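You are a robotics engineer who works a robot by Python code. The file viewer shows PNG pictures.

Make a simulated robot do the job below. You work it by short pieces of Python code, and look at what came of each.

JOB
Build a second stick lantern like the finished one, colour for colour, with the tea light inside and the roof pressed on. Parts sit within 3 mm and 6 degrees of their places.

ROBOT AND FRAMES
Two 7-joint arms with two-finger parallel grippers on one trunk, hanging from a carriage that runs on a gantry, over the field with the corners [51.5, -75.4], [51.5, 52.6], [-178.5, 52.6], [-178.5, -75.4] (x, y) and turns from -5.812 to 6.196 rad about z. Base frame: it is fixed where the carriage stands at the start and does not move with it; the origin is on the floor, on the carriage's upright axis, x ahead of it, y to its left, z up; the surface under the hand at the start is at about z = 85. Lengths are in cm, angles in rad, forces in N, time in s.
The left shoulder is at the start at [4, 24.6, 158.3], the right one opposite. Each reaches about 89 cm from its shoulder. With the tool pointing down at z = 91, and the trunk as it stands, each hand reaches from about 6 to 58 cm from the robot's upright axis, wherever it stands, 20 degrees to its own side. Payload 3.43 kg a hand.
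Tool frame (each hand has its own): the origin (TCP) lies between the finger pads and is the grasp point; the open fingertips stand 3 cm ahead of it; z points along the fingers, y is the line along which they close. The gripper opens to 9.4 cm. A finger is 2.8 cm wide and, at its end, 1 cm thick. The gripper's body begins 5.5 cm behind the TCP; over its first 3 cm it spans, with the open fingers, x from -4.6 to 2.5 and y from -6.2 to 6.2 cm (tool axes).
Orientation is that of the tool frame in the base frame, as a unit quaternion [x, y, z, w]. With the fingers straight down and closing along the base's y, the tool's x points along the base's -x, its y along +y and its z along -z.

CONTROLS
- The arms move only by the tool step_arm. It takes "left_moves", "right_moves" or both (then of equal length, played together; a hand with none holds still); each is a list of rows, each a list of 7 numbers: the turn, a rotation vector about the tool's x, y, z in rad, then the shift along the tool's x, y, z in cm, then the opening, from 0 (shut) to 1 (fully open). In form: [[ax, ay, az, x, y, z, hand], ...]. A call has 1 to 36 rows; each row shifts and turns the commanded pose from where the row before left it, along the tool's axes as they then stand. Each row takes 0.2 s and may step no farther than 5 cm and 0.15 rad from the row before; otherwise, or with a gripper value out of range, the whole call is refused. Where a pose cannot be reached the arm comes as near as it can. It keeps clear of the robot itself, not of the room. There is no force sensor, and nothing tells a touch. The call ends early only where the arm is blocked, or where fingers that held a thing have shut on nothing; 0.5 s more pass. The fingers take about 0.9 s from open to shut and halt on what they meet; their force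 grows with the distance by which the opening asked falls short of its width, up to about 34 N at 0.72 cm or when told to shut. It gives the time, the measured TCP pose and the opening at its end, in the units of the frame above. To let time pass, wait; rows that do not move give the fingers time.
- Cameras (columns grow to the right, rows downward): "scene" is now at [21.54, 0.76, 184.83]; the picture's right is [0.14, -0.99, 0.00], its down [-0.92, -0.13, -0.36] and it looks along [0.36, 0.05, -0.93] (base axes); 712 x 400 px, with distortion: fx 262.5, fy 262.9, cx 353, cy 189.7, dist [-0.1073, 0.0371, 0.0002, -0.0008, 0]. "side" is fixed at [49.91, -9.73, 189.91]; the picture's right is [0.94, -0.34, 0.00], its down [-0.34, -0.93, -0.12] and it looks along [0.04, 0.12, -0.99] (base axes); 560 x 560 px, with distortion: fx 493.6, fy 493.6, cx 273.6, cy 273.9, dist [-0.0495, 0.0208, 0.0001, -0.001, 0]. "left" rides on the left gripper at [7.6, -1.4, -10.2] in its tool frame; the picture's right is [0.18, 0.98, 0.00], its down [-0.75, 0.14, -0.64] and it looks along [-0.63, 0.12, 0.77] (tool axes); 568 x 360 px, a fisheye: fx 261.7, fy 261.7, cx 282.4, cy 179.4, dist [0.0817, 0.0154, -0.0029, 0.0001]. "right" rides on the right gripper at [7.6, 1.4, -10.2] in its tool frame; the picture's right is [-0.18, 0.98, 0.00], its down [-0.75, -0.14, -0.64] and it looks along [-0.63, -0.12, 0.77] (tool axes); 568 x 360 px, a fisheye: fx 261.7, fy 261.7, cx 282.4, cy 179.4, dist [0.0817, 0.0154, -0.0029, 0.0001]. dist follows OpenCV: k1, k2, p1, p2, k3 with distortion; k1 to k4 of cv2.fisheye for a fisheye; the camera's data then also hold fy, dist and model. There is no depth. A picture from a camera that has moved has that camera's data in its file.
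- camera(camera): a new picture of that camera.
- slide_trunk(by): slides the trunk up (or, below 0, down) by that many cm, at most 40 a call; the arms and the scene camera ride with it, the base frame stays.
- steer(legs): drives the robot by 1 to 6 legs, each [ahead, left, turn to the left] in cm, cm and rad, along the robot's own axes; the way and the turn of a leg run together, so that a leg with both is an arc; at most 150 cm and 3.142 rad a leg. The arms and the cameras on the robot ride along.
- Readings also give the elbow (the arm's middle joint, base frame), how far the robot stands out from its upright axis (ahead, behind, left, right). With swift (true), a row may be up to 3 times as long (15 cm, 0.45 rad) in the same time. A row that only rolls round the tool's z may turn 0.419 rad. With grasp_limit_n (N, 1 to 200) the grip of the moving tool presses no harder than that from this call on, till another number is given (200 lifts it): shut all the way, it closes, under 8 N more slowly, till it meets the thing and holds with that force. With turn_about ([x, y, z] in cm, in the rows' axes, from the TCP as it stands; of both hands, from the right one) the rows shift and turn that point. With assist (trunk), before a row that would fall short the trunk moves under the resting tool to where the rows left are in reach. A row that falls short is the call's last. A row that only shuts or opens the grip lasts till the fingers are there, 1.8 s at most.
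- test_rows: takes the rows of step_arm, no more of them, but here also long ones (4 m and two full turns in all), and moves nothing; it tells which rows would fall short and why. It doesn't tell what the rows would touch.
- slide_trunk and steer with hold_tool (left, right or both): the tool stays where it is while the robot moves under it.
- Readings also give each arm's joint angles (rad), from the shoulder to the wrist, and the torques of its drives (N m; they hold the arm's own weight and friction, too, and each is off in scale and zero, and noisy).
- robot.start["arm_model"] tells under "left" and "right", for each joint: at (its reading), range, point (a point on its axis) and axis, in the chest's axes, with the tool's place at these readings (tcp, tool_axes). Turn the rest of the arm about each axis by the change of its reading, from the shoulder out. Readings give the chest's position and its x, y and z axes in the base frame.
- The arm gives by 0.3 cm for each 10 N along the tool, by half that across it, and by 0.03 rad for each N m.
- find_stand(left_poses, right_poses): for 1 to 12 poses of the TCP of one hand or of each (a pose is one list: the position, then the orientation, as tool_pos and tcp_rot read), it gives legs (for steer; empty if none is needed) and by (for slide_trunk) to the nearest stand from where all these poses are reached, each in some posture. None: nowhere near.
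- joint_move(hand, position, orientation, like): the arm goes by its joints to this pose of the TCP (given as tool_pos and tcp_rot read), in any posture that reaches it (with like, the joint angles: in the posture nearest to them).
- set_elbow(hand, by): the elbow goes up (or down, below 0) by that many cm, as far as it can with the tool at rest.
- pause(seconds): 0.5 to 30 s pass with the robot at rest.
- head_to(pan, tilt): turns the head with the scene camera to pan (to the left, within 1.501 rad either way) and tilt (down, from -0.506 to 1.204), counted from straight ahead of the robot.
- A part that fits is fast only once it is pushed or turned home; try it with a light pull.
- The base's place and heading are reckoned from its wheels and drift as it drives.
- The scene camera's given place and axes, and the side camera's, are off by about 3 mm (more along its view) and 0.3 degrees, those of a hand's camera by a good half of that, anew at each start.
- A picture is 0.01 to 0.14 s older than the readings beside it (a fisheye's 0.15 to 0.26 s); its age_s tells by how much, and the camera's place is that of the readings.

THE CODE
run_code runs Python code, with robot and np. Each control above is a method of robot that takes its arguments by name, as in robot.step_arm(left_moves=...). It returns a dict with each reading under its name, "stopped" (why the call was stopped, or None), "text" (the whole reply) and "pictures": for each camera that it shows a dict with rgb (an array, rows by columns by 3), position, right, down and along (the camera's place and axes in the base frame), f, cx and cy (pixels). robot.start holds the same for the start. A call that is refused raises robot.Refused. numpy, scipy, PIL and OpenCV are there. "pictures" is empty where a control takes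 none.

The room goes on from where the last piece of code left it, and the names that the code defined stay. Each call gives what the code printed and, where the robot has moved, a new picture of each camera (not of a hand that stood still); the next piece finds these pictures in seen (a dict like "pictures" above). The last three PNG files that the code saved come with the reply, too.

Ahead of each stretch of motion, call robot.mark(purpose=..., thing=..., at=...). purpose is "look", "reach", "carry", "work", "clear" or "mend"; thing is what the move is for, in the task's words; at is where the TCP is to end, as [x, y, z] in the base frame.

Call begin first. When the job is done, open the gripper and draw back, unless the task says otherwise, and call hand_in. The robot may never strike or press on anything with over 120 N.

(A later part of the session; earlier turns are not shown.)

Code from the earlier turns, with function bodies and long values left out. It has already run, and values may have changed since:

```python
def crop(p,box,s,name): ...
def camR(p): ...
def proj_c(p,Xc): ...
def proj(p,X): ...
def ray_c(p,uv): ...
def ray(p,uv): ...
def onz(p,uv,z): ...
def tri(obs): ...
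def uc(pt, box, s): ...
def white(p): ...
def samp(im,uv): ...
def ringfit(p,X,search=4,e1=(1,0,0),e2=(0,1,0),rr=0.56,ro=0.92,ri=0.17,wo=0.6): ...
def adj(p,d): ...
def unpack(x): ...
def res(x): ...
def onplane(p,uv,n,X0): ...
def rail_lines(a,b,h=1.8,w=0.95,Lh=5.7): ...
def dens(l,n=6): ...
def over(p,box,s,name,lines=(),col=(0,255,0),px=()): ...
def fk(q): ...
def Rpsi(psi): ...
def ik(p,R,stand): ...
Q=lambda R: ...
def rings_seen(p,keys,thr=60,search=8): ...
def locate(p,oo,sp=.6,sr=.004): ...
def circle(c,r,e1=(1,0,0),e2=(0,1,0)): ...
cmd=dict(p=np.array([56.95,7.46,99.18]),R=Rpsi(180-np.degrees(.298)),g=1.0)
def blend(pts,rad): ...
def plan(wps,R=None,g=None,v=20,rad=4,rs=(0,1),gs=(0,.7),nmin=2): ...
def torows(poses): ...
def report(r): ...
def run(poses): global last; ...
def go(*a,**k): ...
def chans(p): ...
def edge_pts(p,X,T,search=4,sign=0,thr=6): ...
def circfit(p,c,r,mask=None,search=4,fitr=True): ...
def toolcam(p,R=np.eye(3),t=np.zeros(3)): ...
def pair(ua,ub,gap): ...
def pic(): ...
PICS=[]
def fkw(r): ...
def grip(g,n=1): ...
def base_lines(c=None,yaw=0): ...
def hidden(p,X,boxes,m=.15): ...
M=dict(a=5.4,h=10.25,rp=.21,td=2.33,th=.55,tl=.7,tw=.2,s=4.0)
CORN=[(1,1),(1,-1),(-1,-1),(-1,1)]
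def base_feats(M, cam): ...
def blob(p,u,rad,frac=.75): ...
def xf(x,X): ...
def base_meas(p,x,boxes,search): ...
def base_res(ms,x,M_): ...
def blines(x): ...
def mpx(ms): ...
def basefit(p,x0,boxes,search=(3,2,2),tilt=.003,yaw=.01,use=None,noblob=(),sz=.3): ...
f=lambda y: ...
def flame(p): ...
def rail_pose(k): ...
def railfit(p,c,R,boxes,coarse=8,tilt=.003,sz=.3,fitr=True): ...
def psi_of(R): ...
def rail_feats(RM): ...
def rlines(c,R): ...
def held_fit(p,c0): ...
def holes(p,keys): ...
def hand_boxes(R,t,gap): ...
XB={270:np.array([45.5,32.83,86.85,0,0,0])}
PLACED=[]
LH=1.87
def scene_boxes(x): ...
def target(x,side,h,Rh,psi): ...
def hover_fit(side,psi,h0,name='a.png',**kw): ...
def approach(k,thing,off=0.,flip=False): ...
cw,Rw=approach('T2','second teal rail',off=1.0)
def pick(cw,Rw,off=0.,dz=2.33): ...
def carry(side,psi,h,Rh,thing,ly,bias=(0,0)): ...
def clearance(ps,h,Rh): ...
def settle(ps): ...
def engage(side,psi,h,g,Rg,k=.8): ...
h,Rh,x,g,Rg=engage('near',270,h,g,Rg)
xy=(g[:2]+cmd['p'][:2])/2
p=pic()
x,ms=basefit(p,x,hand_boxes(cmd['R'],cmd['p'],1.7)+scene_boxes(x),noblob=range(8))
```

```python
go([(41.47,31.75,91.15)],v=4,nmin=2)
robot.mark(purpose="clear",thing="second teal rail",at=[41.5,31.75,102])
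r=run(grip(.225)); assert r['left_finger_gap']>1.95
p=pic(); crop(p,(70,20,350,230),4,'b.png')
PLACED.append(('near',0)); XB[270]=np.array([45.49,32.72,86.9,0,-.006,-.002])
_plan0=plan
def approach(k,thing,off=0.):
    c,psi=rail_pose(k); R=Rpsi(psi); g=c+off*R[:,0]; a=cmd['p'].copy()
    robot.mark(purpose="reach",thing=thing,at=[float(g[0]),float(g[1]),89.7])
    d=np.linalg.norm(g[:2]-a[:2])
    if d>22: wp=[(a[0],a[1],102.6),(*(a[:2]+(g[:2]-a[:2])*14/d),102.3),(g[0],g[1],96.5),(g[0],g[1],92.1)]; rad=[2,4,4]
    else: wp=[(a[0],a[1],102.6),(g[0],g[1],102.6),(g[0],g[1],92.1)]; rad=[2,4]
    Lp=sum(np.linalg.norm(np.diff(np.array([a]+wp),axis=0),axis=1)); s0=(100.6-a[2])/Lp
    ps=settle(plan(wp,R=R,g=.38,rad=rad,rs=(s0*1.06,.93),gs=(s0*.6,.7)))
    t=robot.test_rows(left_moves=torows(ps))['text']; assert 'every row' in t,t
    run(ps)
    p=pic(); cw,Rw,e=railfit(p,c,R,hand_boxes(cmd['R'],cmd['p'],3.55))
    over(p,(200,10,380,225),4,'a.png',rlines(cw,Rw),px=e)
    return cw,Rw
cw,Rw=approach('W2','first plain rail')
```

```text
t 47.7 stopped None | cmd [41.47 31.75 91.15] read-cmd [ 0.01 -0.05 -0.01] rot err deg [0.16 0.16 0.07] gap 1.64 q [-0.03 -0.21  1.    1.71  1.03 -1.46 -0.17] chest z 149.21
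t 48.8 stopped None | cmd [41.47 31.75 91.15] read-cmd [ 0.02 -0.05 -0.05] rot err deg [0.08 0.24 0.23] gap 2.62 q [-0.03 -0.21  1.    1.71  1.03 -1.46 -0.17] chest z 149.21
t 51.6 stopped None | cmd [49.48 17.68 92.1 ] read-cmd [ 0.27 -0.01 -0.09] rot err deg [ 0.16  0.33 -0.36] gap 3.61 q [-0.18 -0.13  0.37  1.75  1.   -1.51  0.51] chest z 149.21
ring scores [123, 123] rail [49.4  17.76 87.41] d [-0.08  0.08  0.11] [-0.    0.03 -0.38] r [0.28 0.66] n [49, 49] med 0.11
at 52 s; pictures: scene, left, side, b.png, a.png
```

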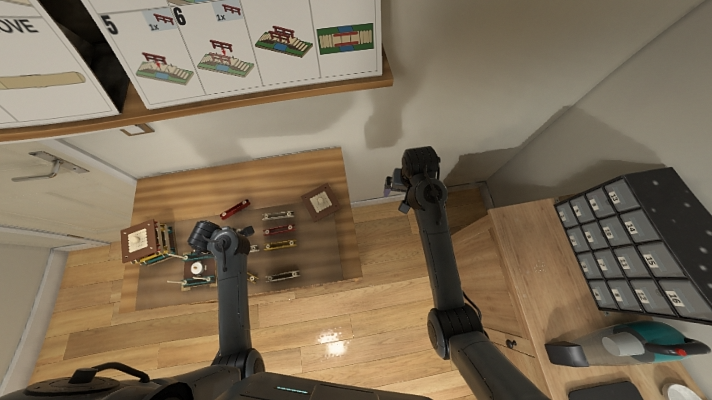

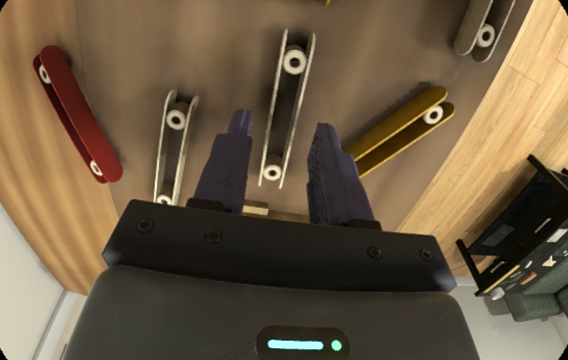

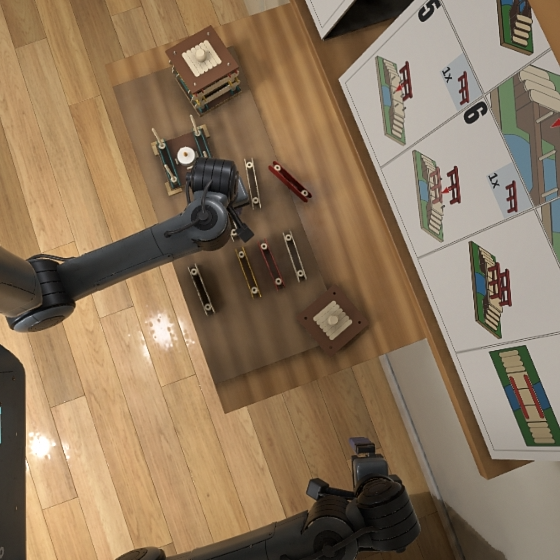

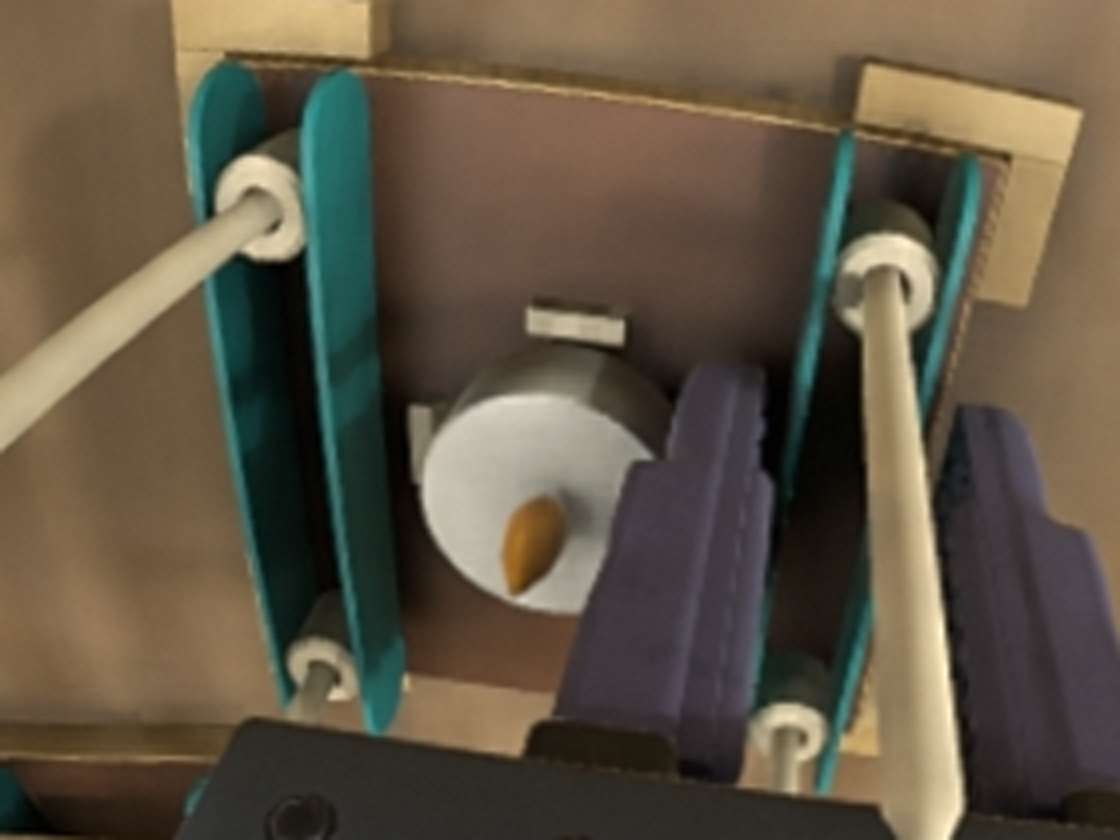

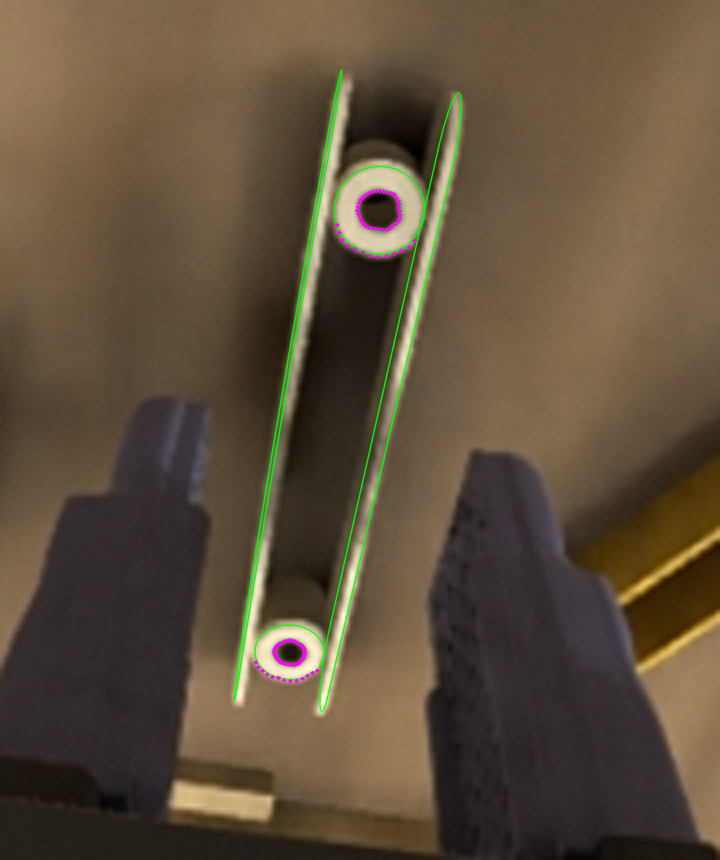

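```python
def carry(side,psi,h,Rh,thing,ly,bias=(0,0),up=.45):
    g,Rg=target(XB[psi],side,h,Rh,psi); g[:2]+=bias; a=cmd['p'].copy()
    robot.mark(purpose="carry",thing=thing,at=[float(g[0]),float(g[1]),float(g[2]-M['h']+ly*LH)])
    d=np.linalg.norm(g[:2]-a[:2]); zt=g[2]+2.0
    if a[1]<12: wp=[(a[0],a[1],96),(*(a[:2]+(g[:2]-a[:2])*(17-a[1])/(g[1]-a[1])),zt),(g[0],g[1],zt),(g[0],g[1],g[2]+up)]; rad=[3.5,5,1.3]
    else: wp=[(a[0],a[1],zt),(g[0],g[1],zt),(g[0],g[1],g[2]+up)]; rad=[4,1.3]
    ps=settle(plan(wp,R=Rg,rad=rad,rs=(.09,.92)))
    t=robot.test_rows(left_moves=torows(ps))['text']; assert 'every row' in t,t
    clearance(ps[:-1],h,Rh)
    run(ps)
XB[180]=np.array([45.65,32.65,86.9,0,0,-.002])
h,Rh=pick(cw,Rw)
carry('left',180,h,Rh,'first plain rail',1,up=.6)
p,h,Rh,x,g,Rg=hover_fit('left',180,h,search=(5,3,2,2))
```

```text
t 54.4 stopped None | cmd [49.45 17.77 89.74] read-cmd [ 0.1   0.09 -0.15] rot err deg [0.16 0.17 0.13] gap 1.66 q [-0.13 -0.21  0.49  1.68  0.92 -1.41  0.47] chest z 149.21
ring scores [127, 68] rail [49.4  17.6  87.55] d [ 0.17  0.01 -0.04] [0.01 0.01 0.34] r [0.3  0.64] n [49, 28] med 0.12
held [0.17 0.06 2.19] [0.01 0.01 0.34]
Traceback (most recent call last):
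  File "code38", line 14, in <module>
    carry('left',180,h,Rh,'first plain rail',1,up=.6)
    ~~~~~^^^^^^^^^^^^^^^^^^^^^^^^^^^^^^^^^^^^^^^^^^^^
  File "code38", line 9, in carry
    t=robot.test_rows(left_moves=torows(ps))['text']; assert 'every row' in t,t
                                                             ^^^^^^^^^^^^^^^^
AssertionError: left hand would fall short: row 10, 11, 12, 13, 14 (row 10: the arm would meet the robot's body; short by 2.3 cm and 0.14 rad; another posture of the arm reaches the last pose; with assist the robot looks for a place from which the rows are in reach)
at 54 s; pictures: scene, left, side
```

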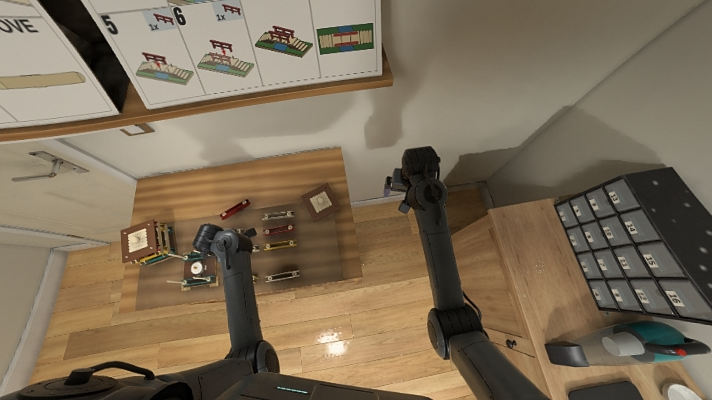

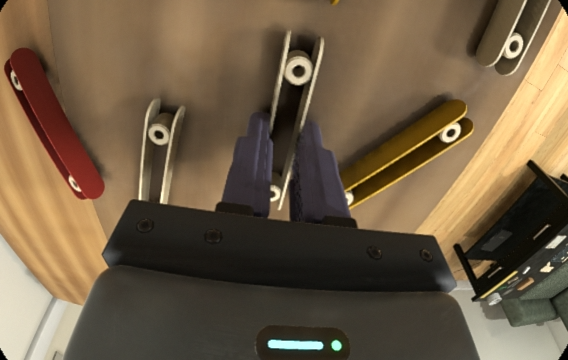

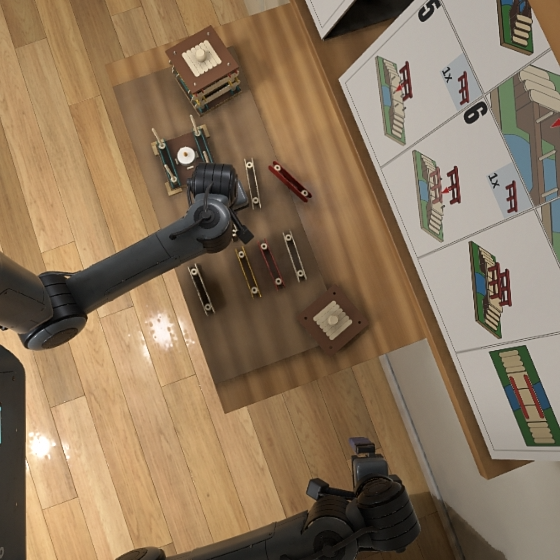

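```python
XB[360]=np.array([45.4,32.55,86.9,0,0,-.002])
carry('left',360,h,Rh,'first plain rail',1,up=.6)
p,h,Rh,x,g,Rg=hover_fit('left',360,h,search=(5,3,2,2))
```

```text
least distance to posts on the way 2.07
t 58.1 stopped None | cmd [ 45.24  36.61 101.96] read-cmd [0.05 0.18 0.12] rot err deg [ 0.11  0.11 -0.34] gap 1.66 q [-0.28  0.16  0.71  1.85  1.09 -1.92  1.71] chest z 149.21
ring scores [62, 61] rail [45.42 36.57 99.79] d [ 0.02 -0.02 -0.02] [-0.   -0.01  0.34] r [0.3  0.63] n [49, 27] med 0.1
held [0.18 0.04 2.17] [-0.   -0.01  0.34]
base [45.36 32.48 86.68] [0.23 0.39 0.17] n 121 [1, 2] med 0.29
target [ 45.23  36.47 101.14] minus cmd [-0.01 -0.14 -0.83] psi 0.51 now 0.23
at 58 s; pictures: scene, left, side, a.png
```

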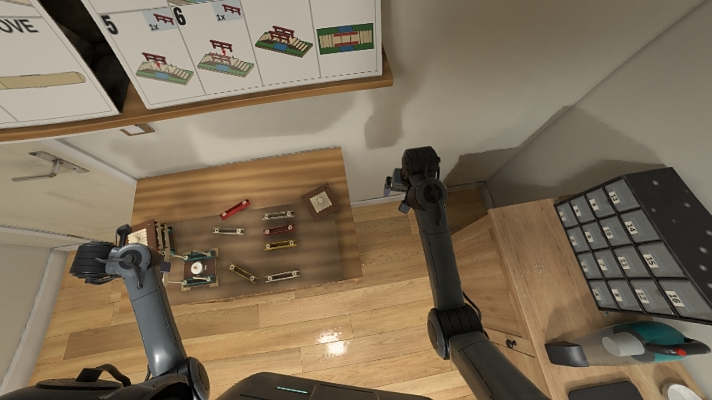

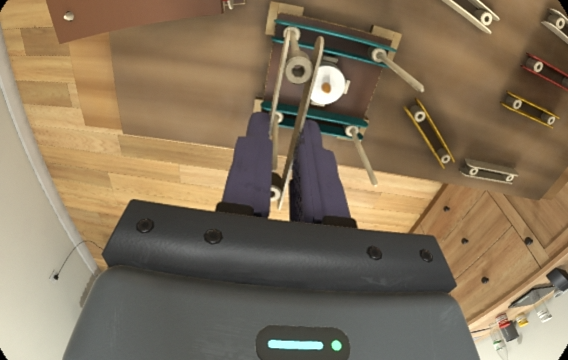

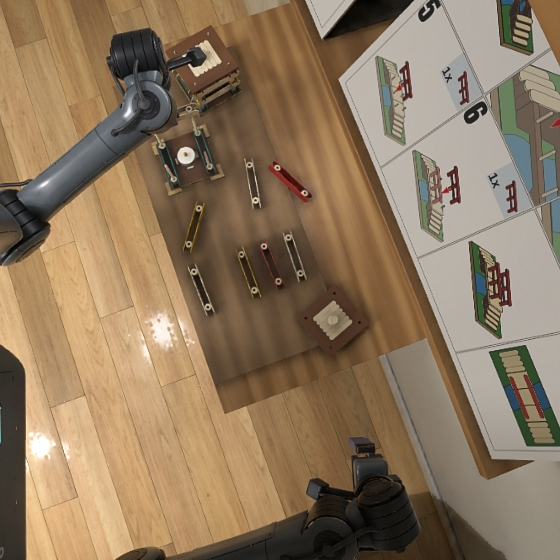

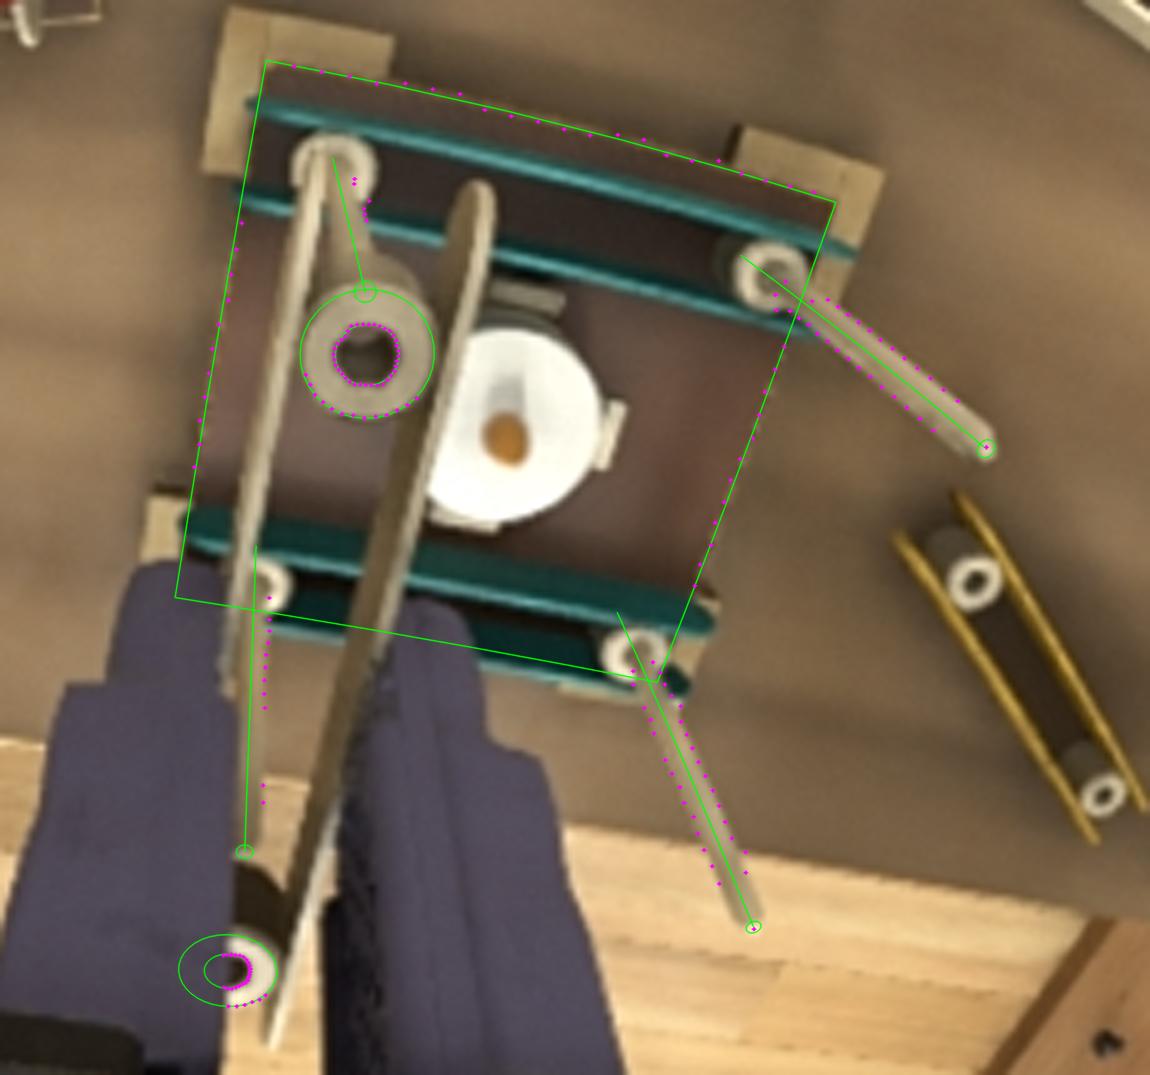

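```python
def slide_release(side,psi,ly,h,g,thing,gap=.2):
    xy=(g[:2]+cmd['p'][:2])/2; z=86.83+ly*LH+h[2]+1.75+gap
    run(plan([(*xy,z)],v=7,nmin=3))
    robot.mark(purpose="clear",thing=thing,at=[float(xy[0]),float(xy[1]),102.])
    r=run(grip(.29)); assert r['left_finger_gap']>2.3
    p=pic(); PLACED.append((side,ly)); crop(p,(90,0,490,240),3,'b.png')
    h2,Rh2,e=held_fit(p,h+[0,0,gap]); print('slid after release',round(h2[2]-h[2],2),'ring top z',round(cmd['p'][2]-h2[2],2))
XB[360]=x.copy()
h,Rh,x,g,Rg=engage('left',360,h,g,Rg)
slide_release('left',360,1,h,g,'first plain rail')
```

```text
t 59.6 stopped None | cmd [ 45.23  36.5  100.34] read-cmd [0.11 0.04 0.04] rot err deg [ 0.    0.   -0.28] gap 1.66 q [-0.25  0.13  0.72  1.82  1.1  -1.86  1.68] chest z 149.21
ring scores [65, 65] rail [45.41 36.46 98.16] d [-0.01  0.    0.01] [-0.   -0.    0.32] r [0.3  0.62] n [49, 28] med 0.11
held [0.18 0.04 2.18] [-0.   -0.    0.32]
base [45.38 32.51 86.69] [0.02 0.19 0.07] n 116 [1, 2] med 0.31
target [ 45.23  36.55 101.15] minus cmd [0.   0.05 0.81] psi 0.4 now 0.51
shift in hand [-0.01  0.    0.01]
t 61.5 stopped None | cmd [45.23 36.52 92.83] read-cmd [-0.    0.28 -0.01] rot err deg [ 0.    0.   -0.28] gap 1.66 q [-0.   -0.03  0.96  1.59  1.04 -1.55  1.44] chest z 149.21
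t 62.2 stopped None | cmd [45.23 36.52 92.83] read-cmd [-0.    0.28 -0.  ] rot err deg [ 0.    0.   -0.28] gap 2.74 q [-0.   -0.03  0.96  1.59  1.04 -1.55  1.44] chest z 149.21
ring scores [36, 62] rail [45.38 36.48 90.5 ] d [-0.03 -0.   -0.05] [0.01 0.01 0.65] r [0.34 0.68] n [35, 19] med 0.18
held [0.15 0.04 2.33] [0.01 0.01 0.65]
slid after release 0.15 ring top z 90.5
at 62 s; pictures: scene, left, side, a.png, b.png
```

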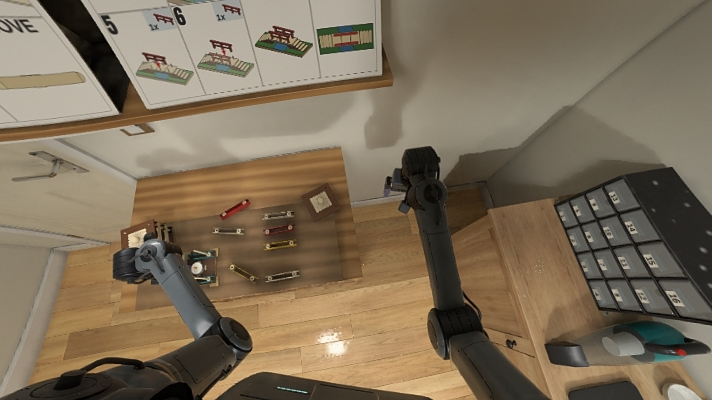

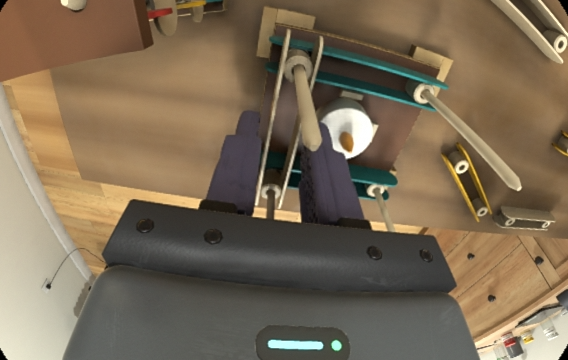

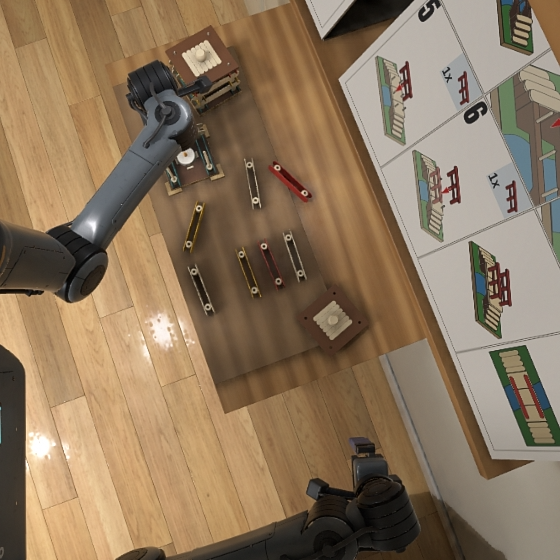

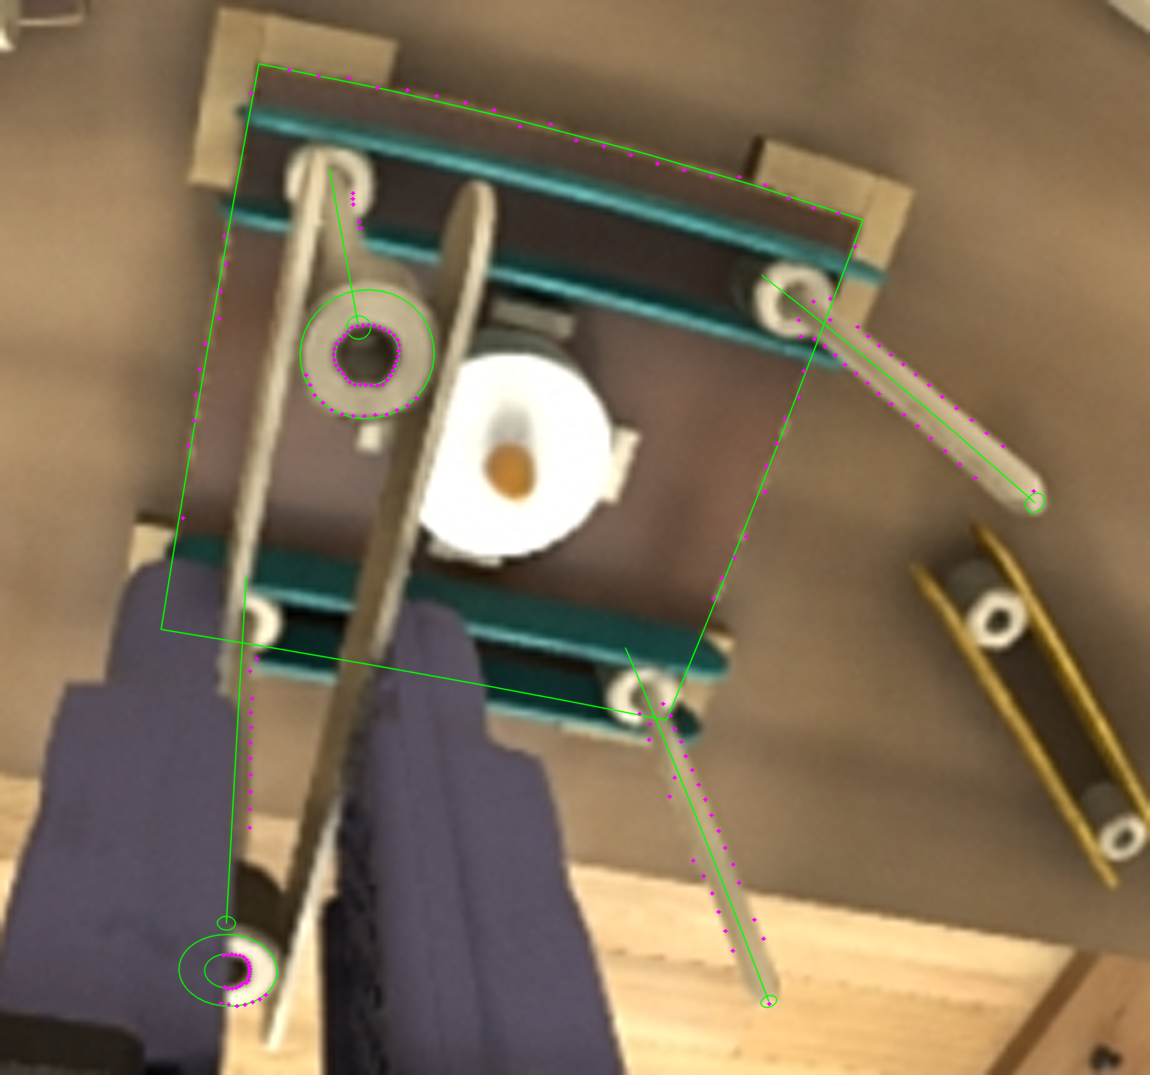

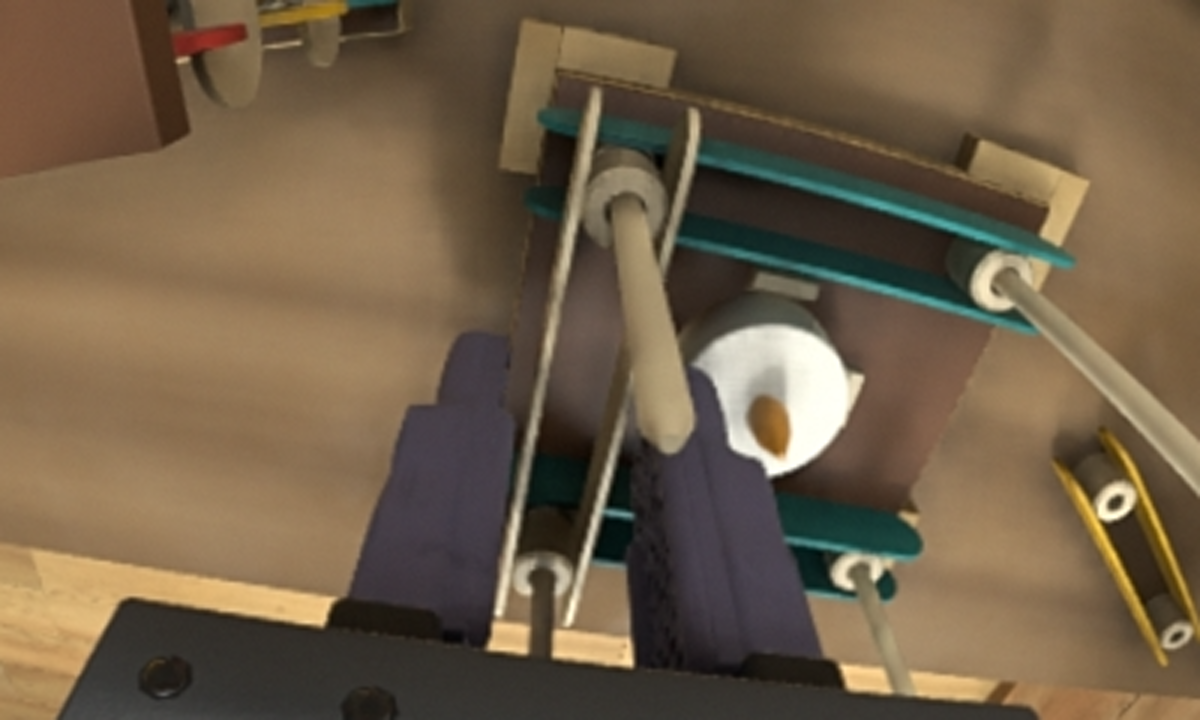

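```python
XB[360]=np.array([45.38,32.51,86.72,0.001,.004,.001])
cw,Rw=approach('W3','second plain rail')
```

```text
t 66.5 stopped None | cmd [56.95 22.57 92.1 ] read-cmd [ 0.1  -0.03 -0.02] rot err deg [-0.07  0.09 -0.01] gap 3.63 q [-0.03 -0.03  0.55  1.58  0.47 -1.54  0.67] chest z 149.21
ring scores [121, 134] rail [57.02 22.78 87.29] d [-0.22 -0.03  0.23] [0.01 0.04 0.09] r [0.29 0.64] n [49, 49] med 0.2
at 67 s; pictures: scene, left, side, a.png
```

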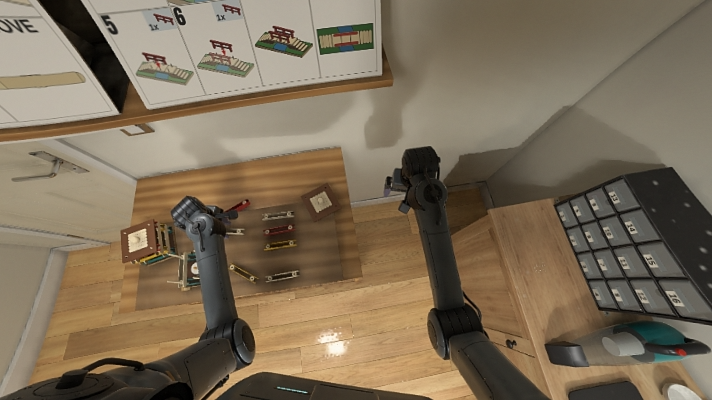

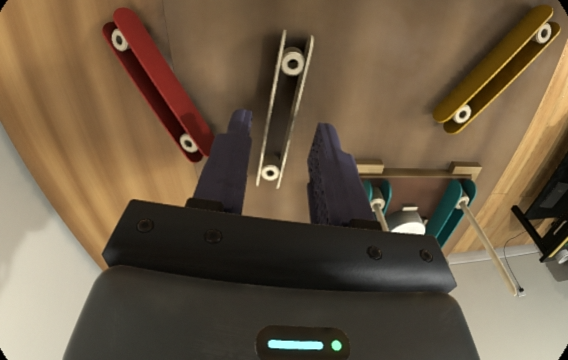

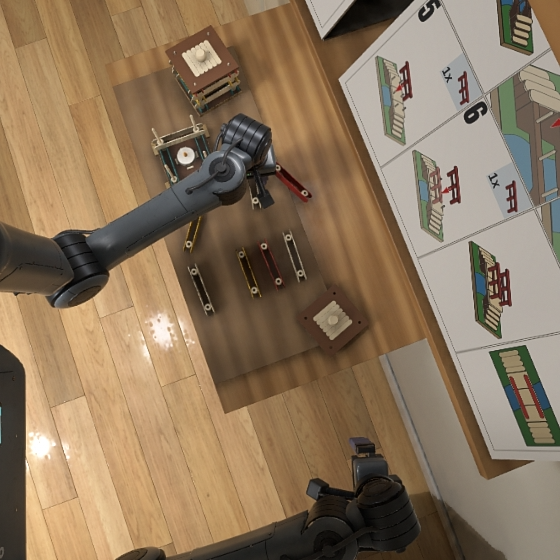

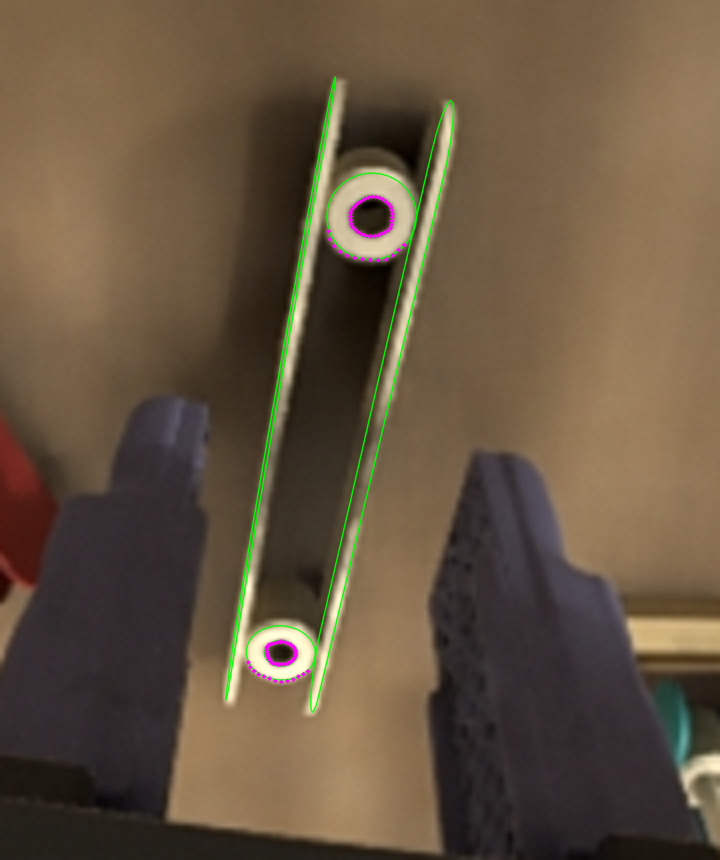

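```python
PW3=PICS[-1]
h,Rh=pick(cw,Rw,dz=2.42); PW3b=PICS[-1]
carry('right',360,h,Rh,'second plain rail',1)
p,h,Rh,x,g,Rg=hover_fit('right',360,h,search=(4,3,2,2))
```

```text
t 69.3 stopped None | cmd [57.07 22.77 89.71] read-cmd [ 0.06 -0.   -0.12] rot err deg [0.01 0.16 0.07] gap 1.65 q [ 0.   -0.05  0.59  1.5   0.45 -1.46  0.65] chest z 149.21
ring scores [116, 67] rail [57.   22.71 87.52] d [ 0.07  0.01 -0.13] [-0.    0.02  0.33] r [0.29 0.65] n [49, 29] med 0.11
held [0.07 0.06 2.19] [-0.    0.02  0.33]
least distance to posts on the way 1.72
t 73.0 stopped None | cmd [ 45.35  28.56 101.63] read-cmd [-0.02  0.1  -0.09] rot err deg [ 0.34  0.   -0.15] gap 1.64 q [-0.39  0.14  0.46  2.01  1.13 -1.89  1.95] chest z 149.19
ring scores [70, 45] rail [45.45 28.51 99.48] d [ 0.02 -0.01 -0.04] [-0.   -0.01  0.16] r [0.3  0.63] n [49, 25] med 0.11
held [0.09 0.04 2.15] [-0.   -0.01  0.16]
base [45.54 32.67 86.67] [ 0.59 -0.29  0.08] n 78 [0, 3] med 0.22
target [ 45.4   28.6  101.05] minus cmd [ 0.05  0.04 -0.58] psi 0.23 now 0.38
at 73 s; pictures: scene, left, side, a.png
```

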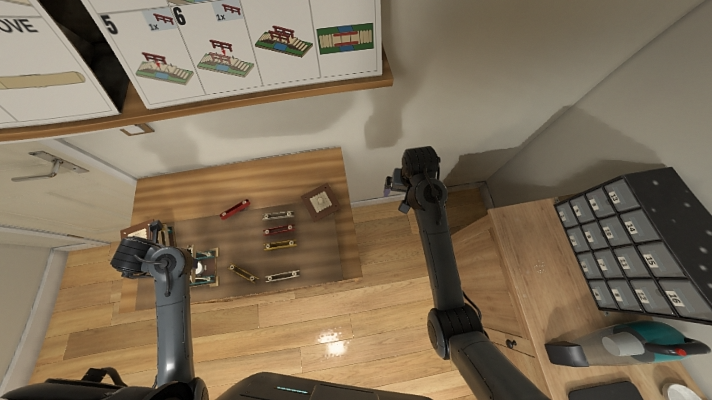

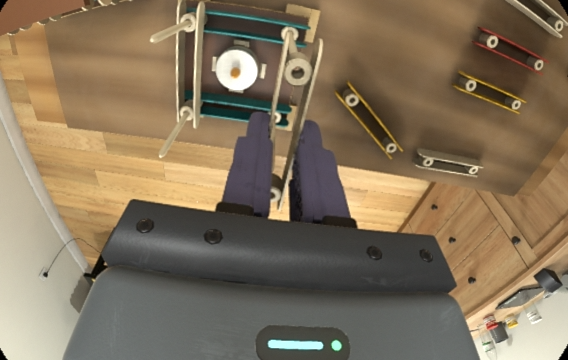

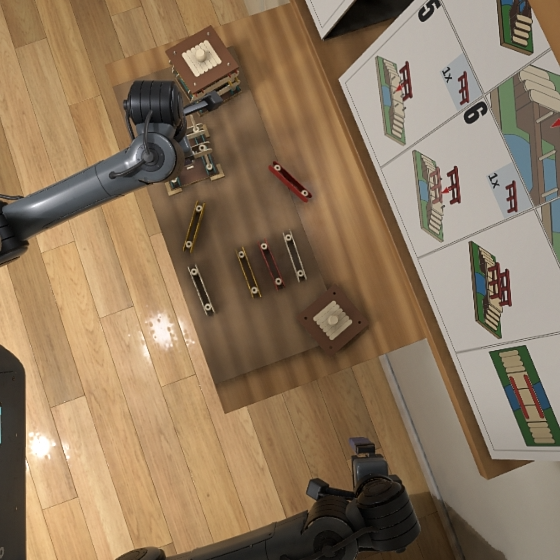

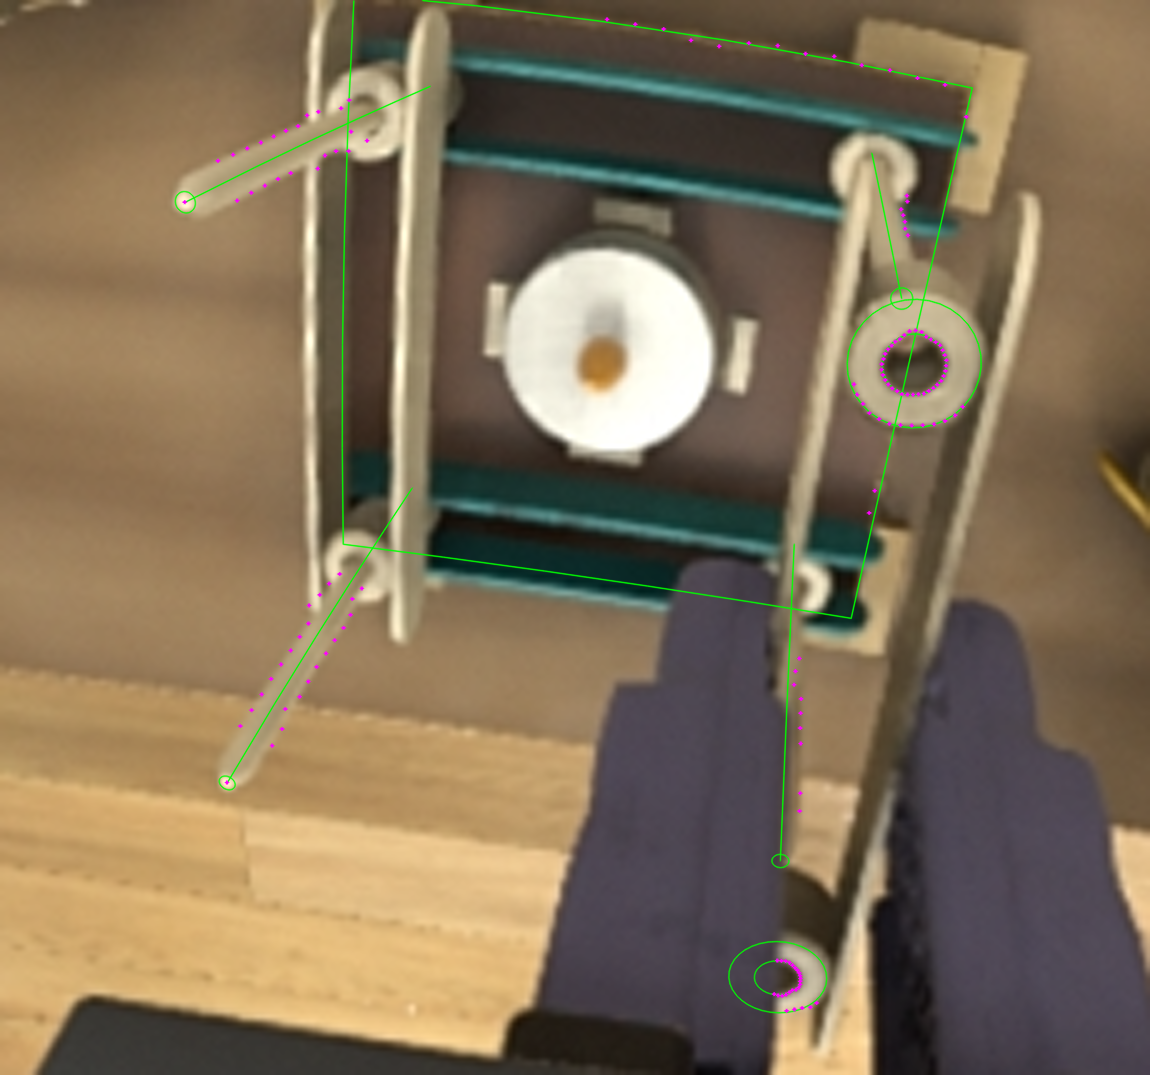

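```python
h,Rh,x,g,Rg=engage('right',360,h,g,Rg); XR=x.copy()
slide_release('right',360,1,h,g,'second plain rail')
cw,Rw=approach('Y1','first yellow rail')
```

```text
t 74.4 stopped None | cmd [ 45.39  28.59 100.25] read-cmd [ 0.08  0.02 -0.03] rot err deg [ 0.34 -0.11 -0.01] gap 1.64 q [-0.36  0.1   0.48  1.97  1.14 -1.84  1.89] chest z 149.19
ring scores [69, 48] rail [45.49 28.55 98.11] d [ 0.    0.   -0.01] [-0.   -0.01  0.15] r [0.3  0.63] n [49, 25] med 0.1
held [0.09 0.04 2.14] [-0.   -0.01  0.15]
base [45.49 32.47 86.77] [-0.01 -0.28 -0.12] n 86 [0, 3] med 0.27
target [ 45.33  28.51 101.18] minus cmd [-0.06 -0.08  0.94] psi 0.03 now 0.23
shift in hand [ 0.    0.   -0.01]
t 76.2 stopped None | cmd [45.36 28.55 92.79] read-cmd [ 0.1  -0.04 -0.  ] rot err deg [ 0.23  0.   -0.01] gap 1.64 q [-0.12 -0.13  0.73  1.74  1.11 -1.55  1.6 ] chest z 149.19
t 76.9 stopped None | cmd [45.36 28.55 92.79] read-cmd [ 0.02 -0.12 -0.06] rot err deg [ 0.23  0.   -0.01] gap 2.74 q [-0.12 -0.14  0.73  1.74  1.11 -1.55  1.59] chest z 149.19
ring scores [30, 59] rail [45.45 28.54 90.48] d [-0.01 -0.03 -0.03] [0.   0.01 0.48] r [0.36 0.65] n [31, 20] med 0.16
held [0.08 0.01 2.31] [0.   0.01 0.48]
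slid after release 0.17 ring top z 90.48
Traceback (most recent call last):
  File "code43", line 4, in <module>
    cw,Rw=approach('Y1','first yellow rail')
          ~~~~~~~~^^^^^^^^^^^^^^^^^^^^^^^^^^
  File "code37", line 16, in approach
    t=robot.test_rows(left_moves=torows(ps))['text']; assert 'every row' in t,t
                                                             ^^^^^^^^^^^^^^^^
AssertionError: left hand would fall short: row 23, 24 (row 23: the arm would meet the robot's body; short by 1.2 cm and 0.017 rad; another posture of the arm reaches the last pose; with assist the robot looks for a place from which the rows are in reach)
at 77 s; pictures: scene, left, side, a.png, b.png
```

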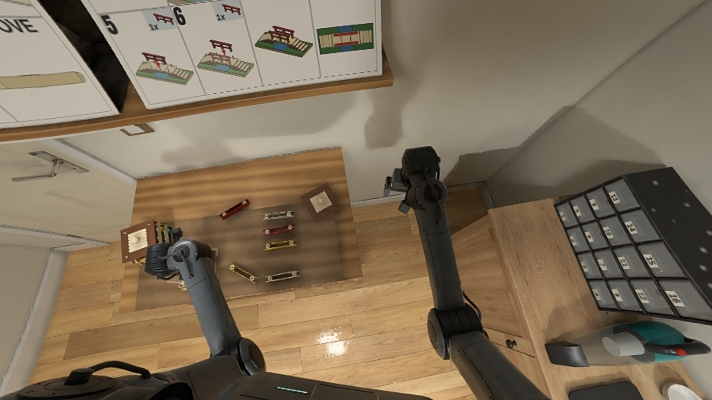

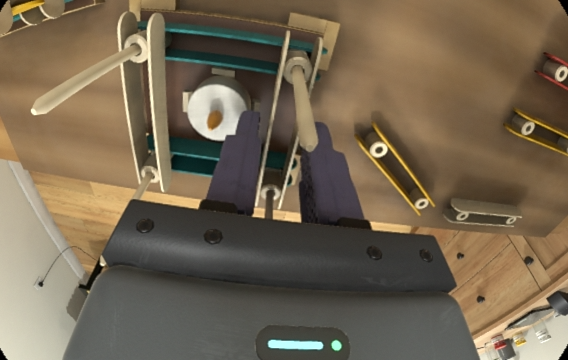

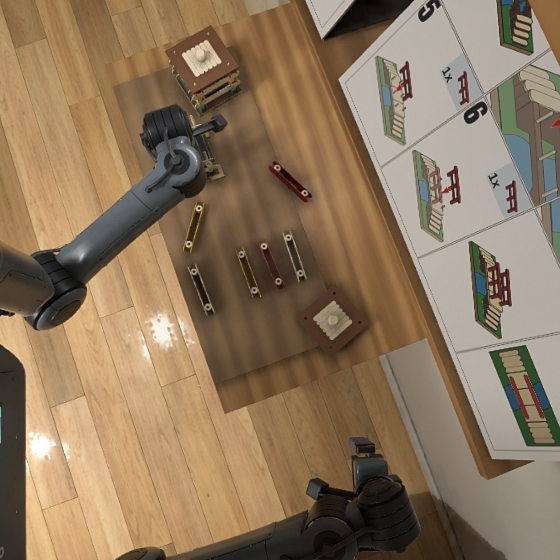

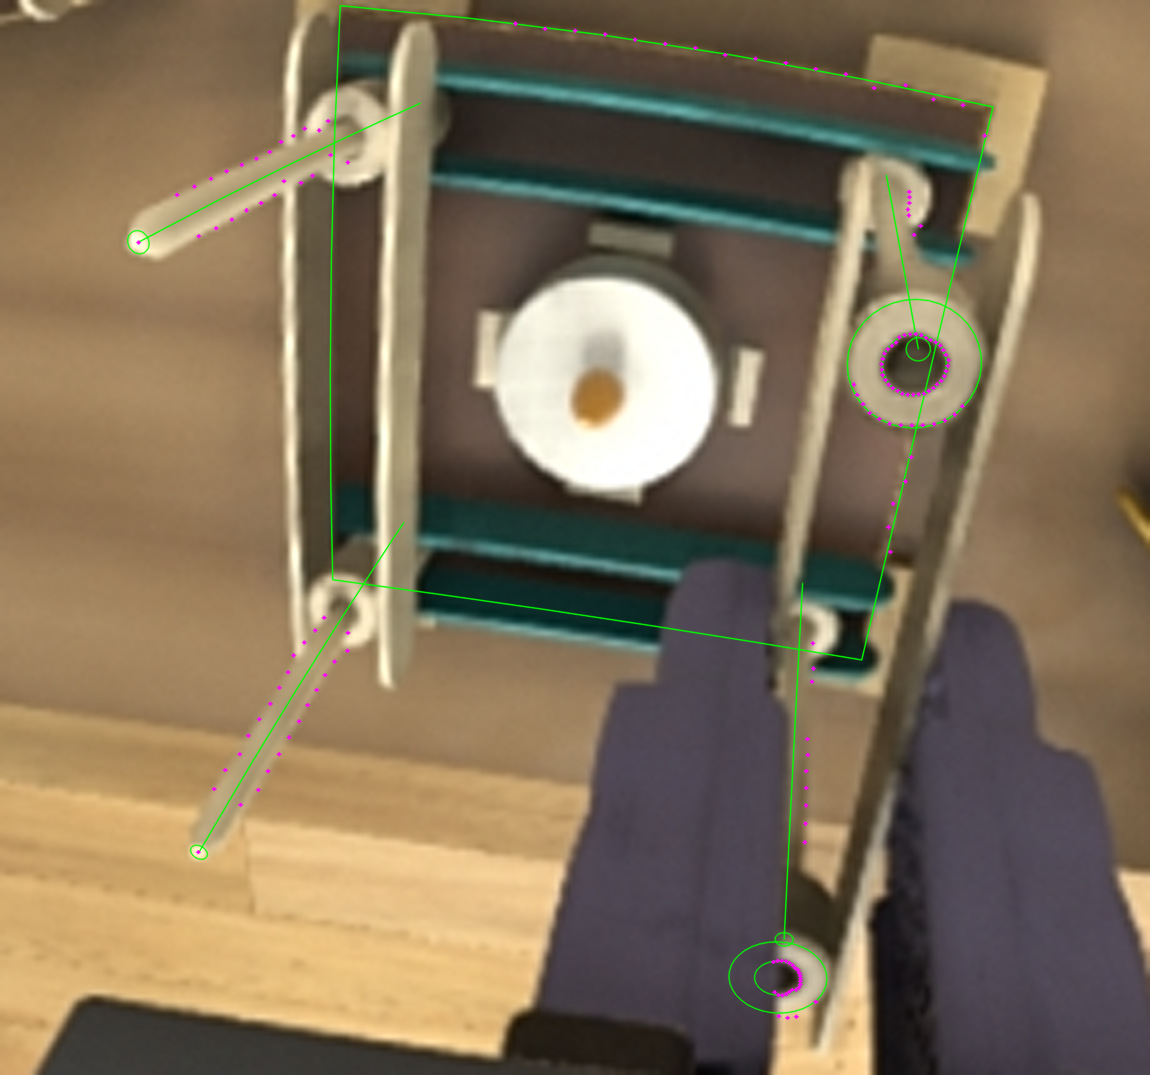

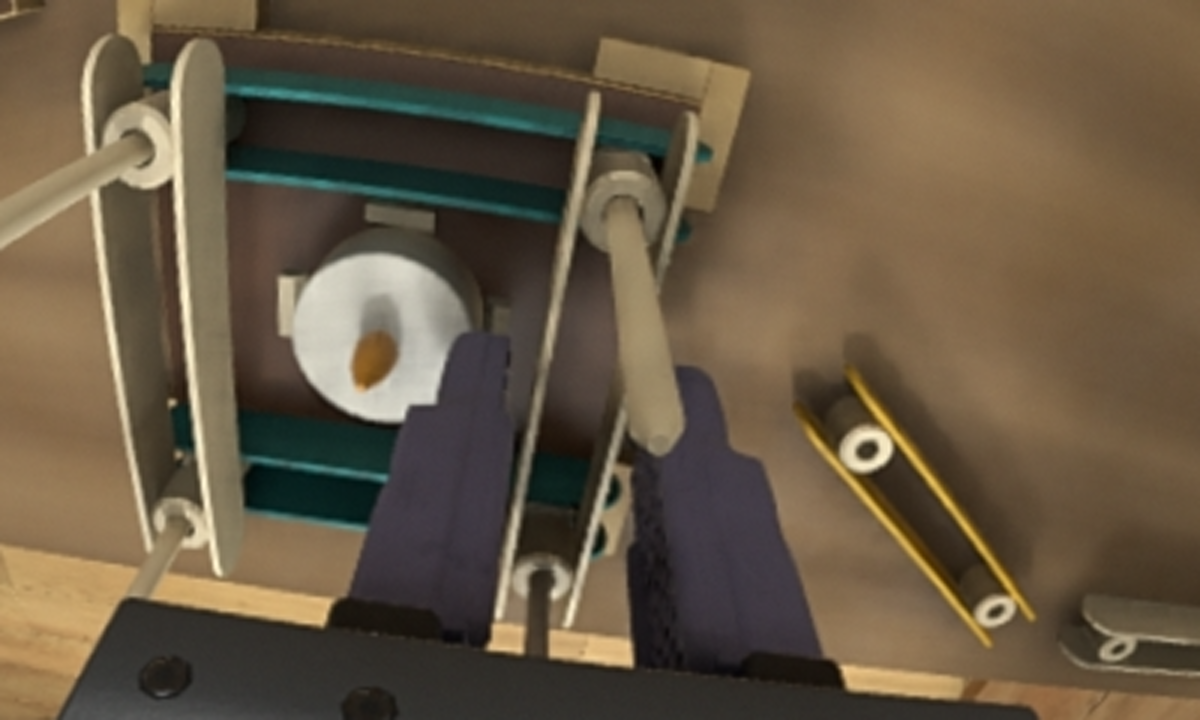

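```python
print(last['left_elbow'],last['left_joint angles'],last['chest position'])
def dry(seq):
    poses=[(np.array(q,float),Rpsi(R) if np.isscalar(R) else R,.38) for q,R in seq]
    return robot.test_rows(left_moves=torows(poses))['text']
a=cmd['p']; up=((a[0],a[1],102),360)
y1,py1=rail_pose('Y1'); y2,py2=rail_pose('Y2'); w1,pw1=rail_pose('W1')
def visit(c,psi): return [((c[0],c[1],101),psi),((c[0],c[1],89.6),psi),((c[0],c[1],102),psi)]
def put(x,y,psi,z): return [((x,y,103),psi),((x,y,z),psi),((x,y,102),psi)]
print('A',dry([up]+visit(y1,py1-180)+put(41.5,32.6,90,94.5)))
print('B',dry([up]+visit(y2,py2)+put(49.5,32.6,270,94.5)+visit(y1,py1)+put(41.5,32.6,270,94.5)+visit(w1,pw1)))
print('C',dry([up]+visit(y2,py2)+put(41.5,32.6,270,94.5)+visit(y1,py1)+put(49.5,32.6,270,94.5)+visit(w1,pw1)))
```

```text
[19.62, 8.67, 115.4] [-0.122, -0.136, 0.73, 1.744, 1.108, -1.548, 1.595] [11.03, -11.77, 149.19]
A left hand would fall short: row 2, 3, 4, 5, 6, 7 (row 2: joint 5, 7 at its end (1 is at the shoulder); short by 1.1 cm and 0.105 rad; another posture of the arm reaches the last pose; with assist the robot looks for a place from which the rows are in reach)
B left hand would fall short: row 9, 15 (row 9: the arm would meet the robot's body; short by 6.5 cm and 0.0 rad; another posture of the arm reaches the last pose; with assist the robot looks for a place from which the rows are in reach)
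C left hand would fall short: row 9, 15 (row 9: the arm would meet the robot's body; short by 6.3 cm and 0.0 rad; another posture of the arm reaches the last pose; with assist the robot looks for a place from which the rows are in reach)
at 77 s; pictures: scene, side
```

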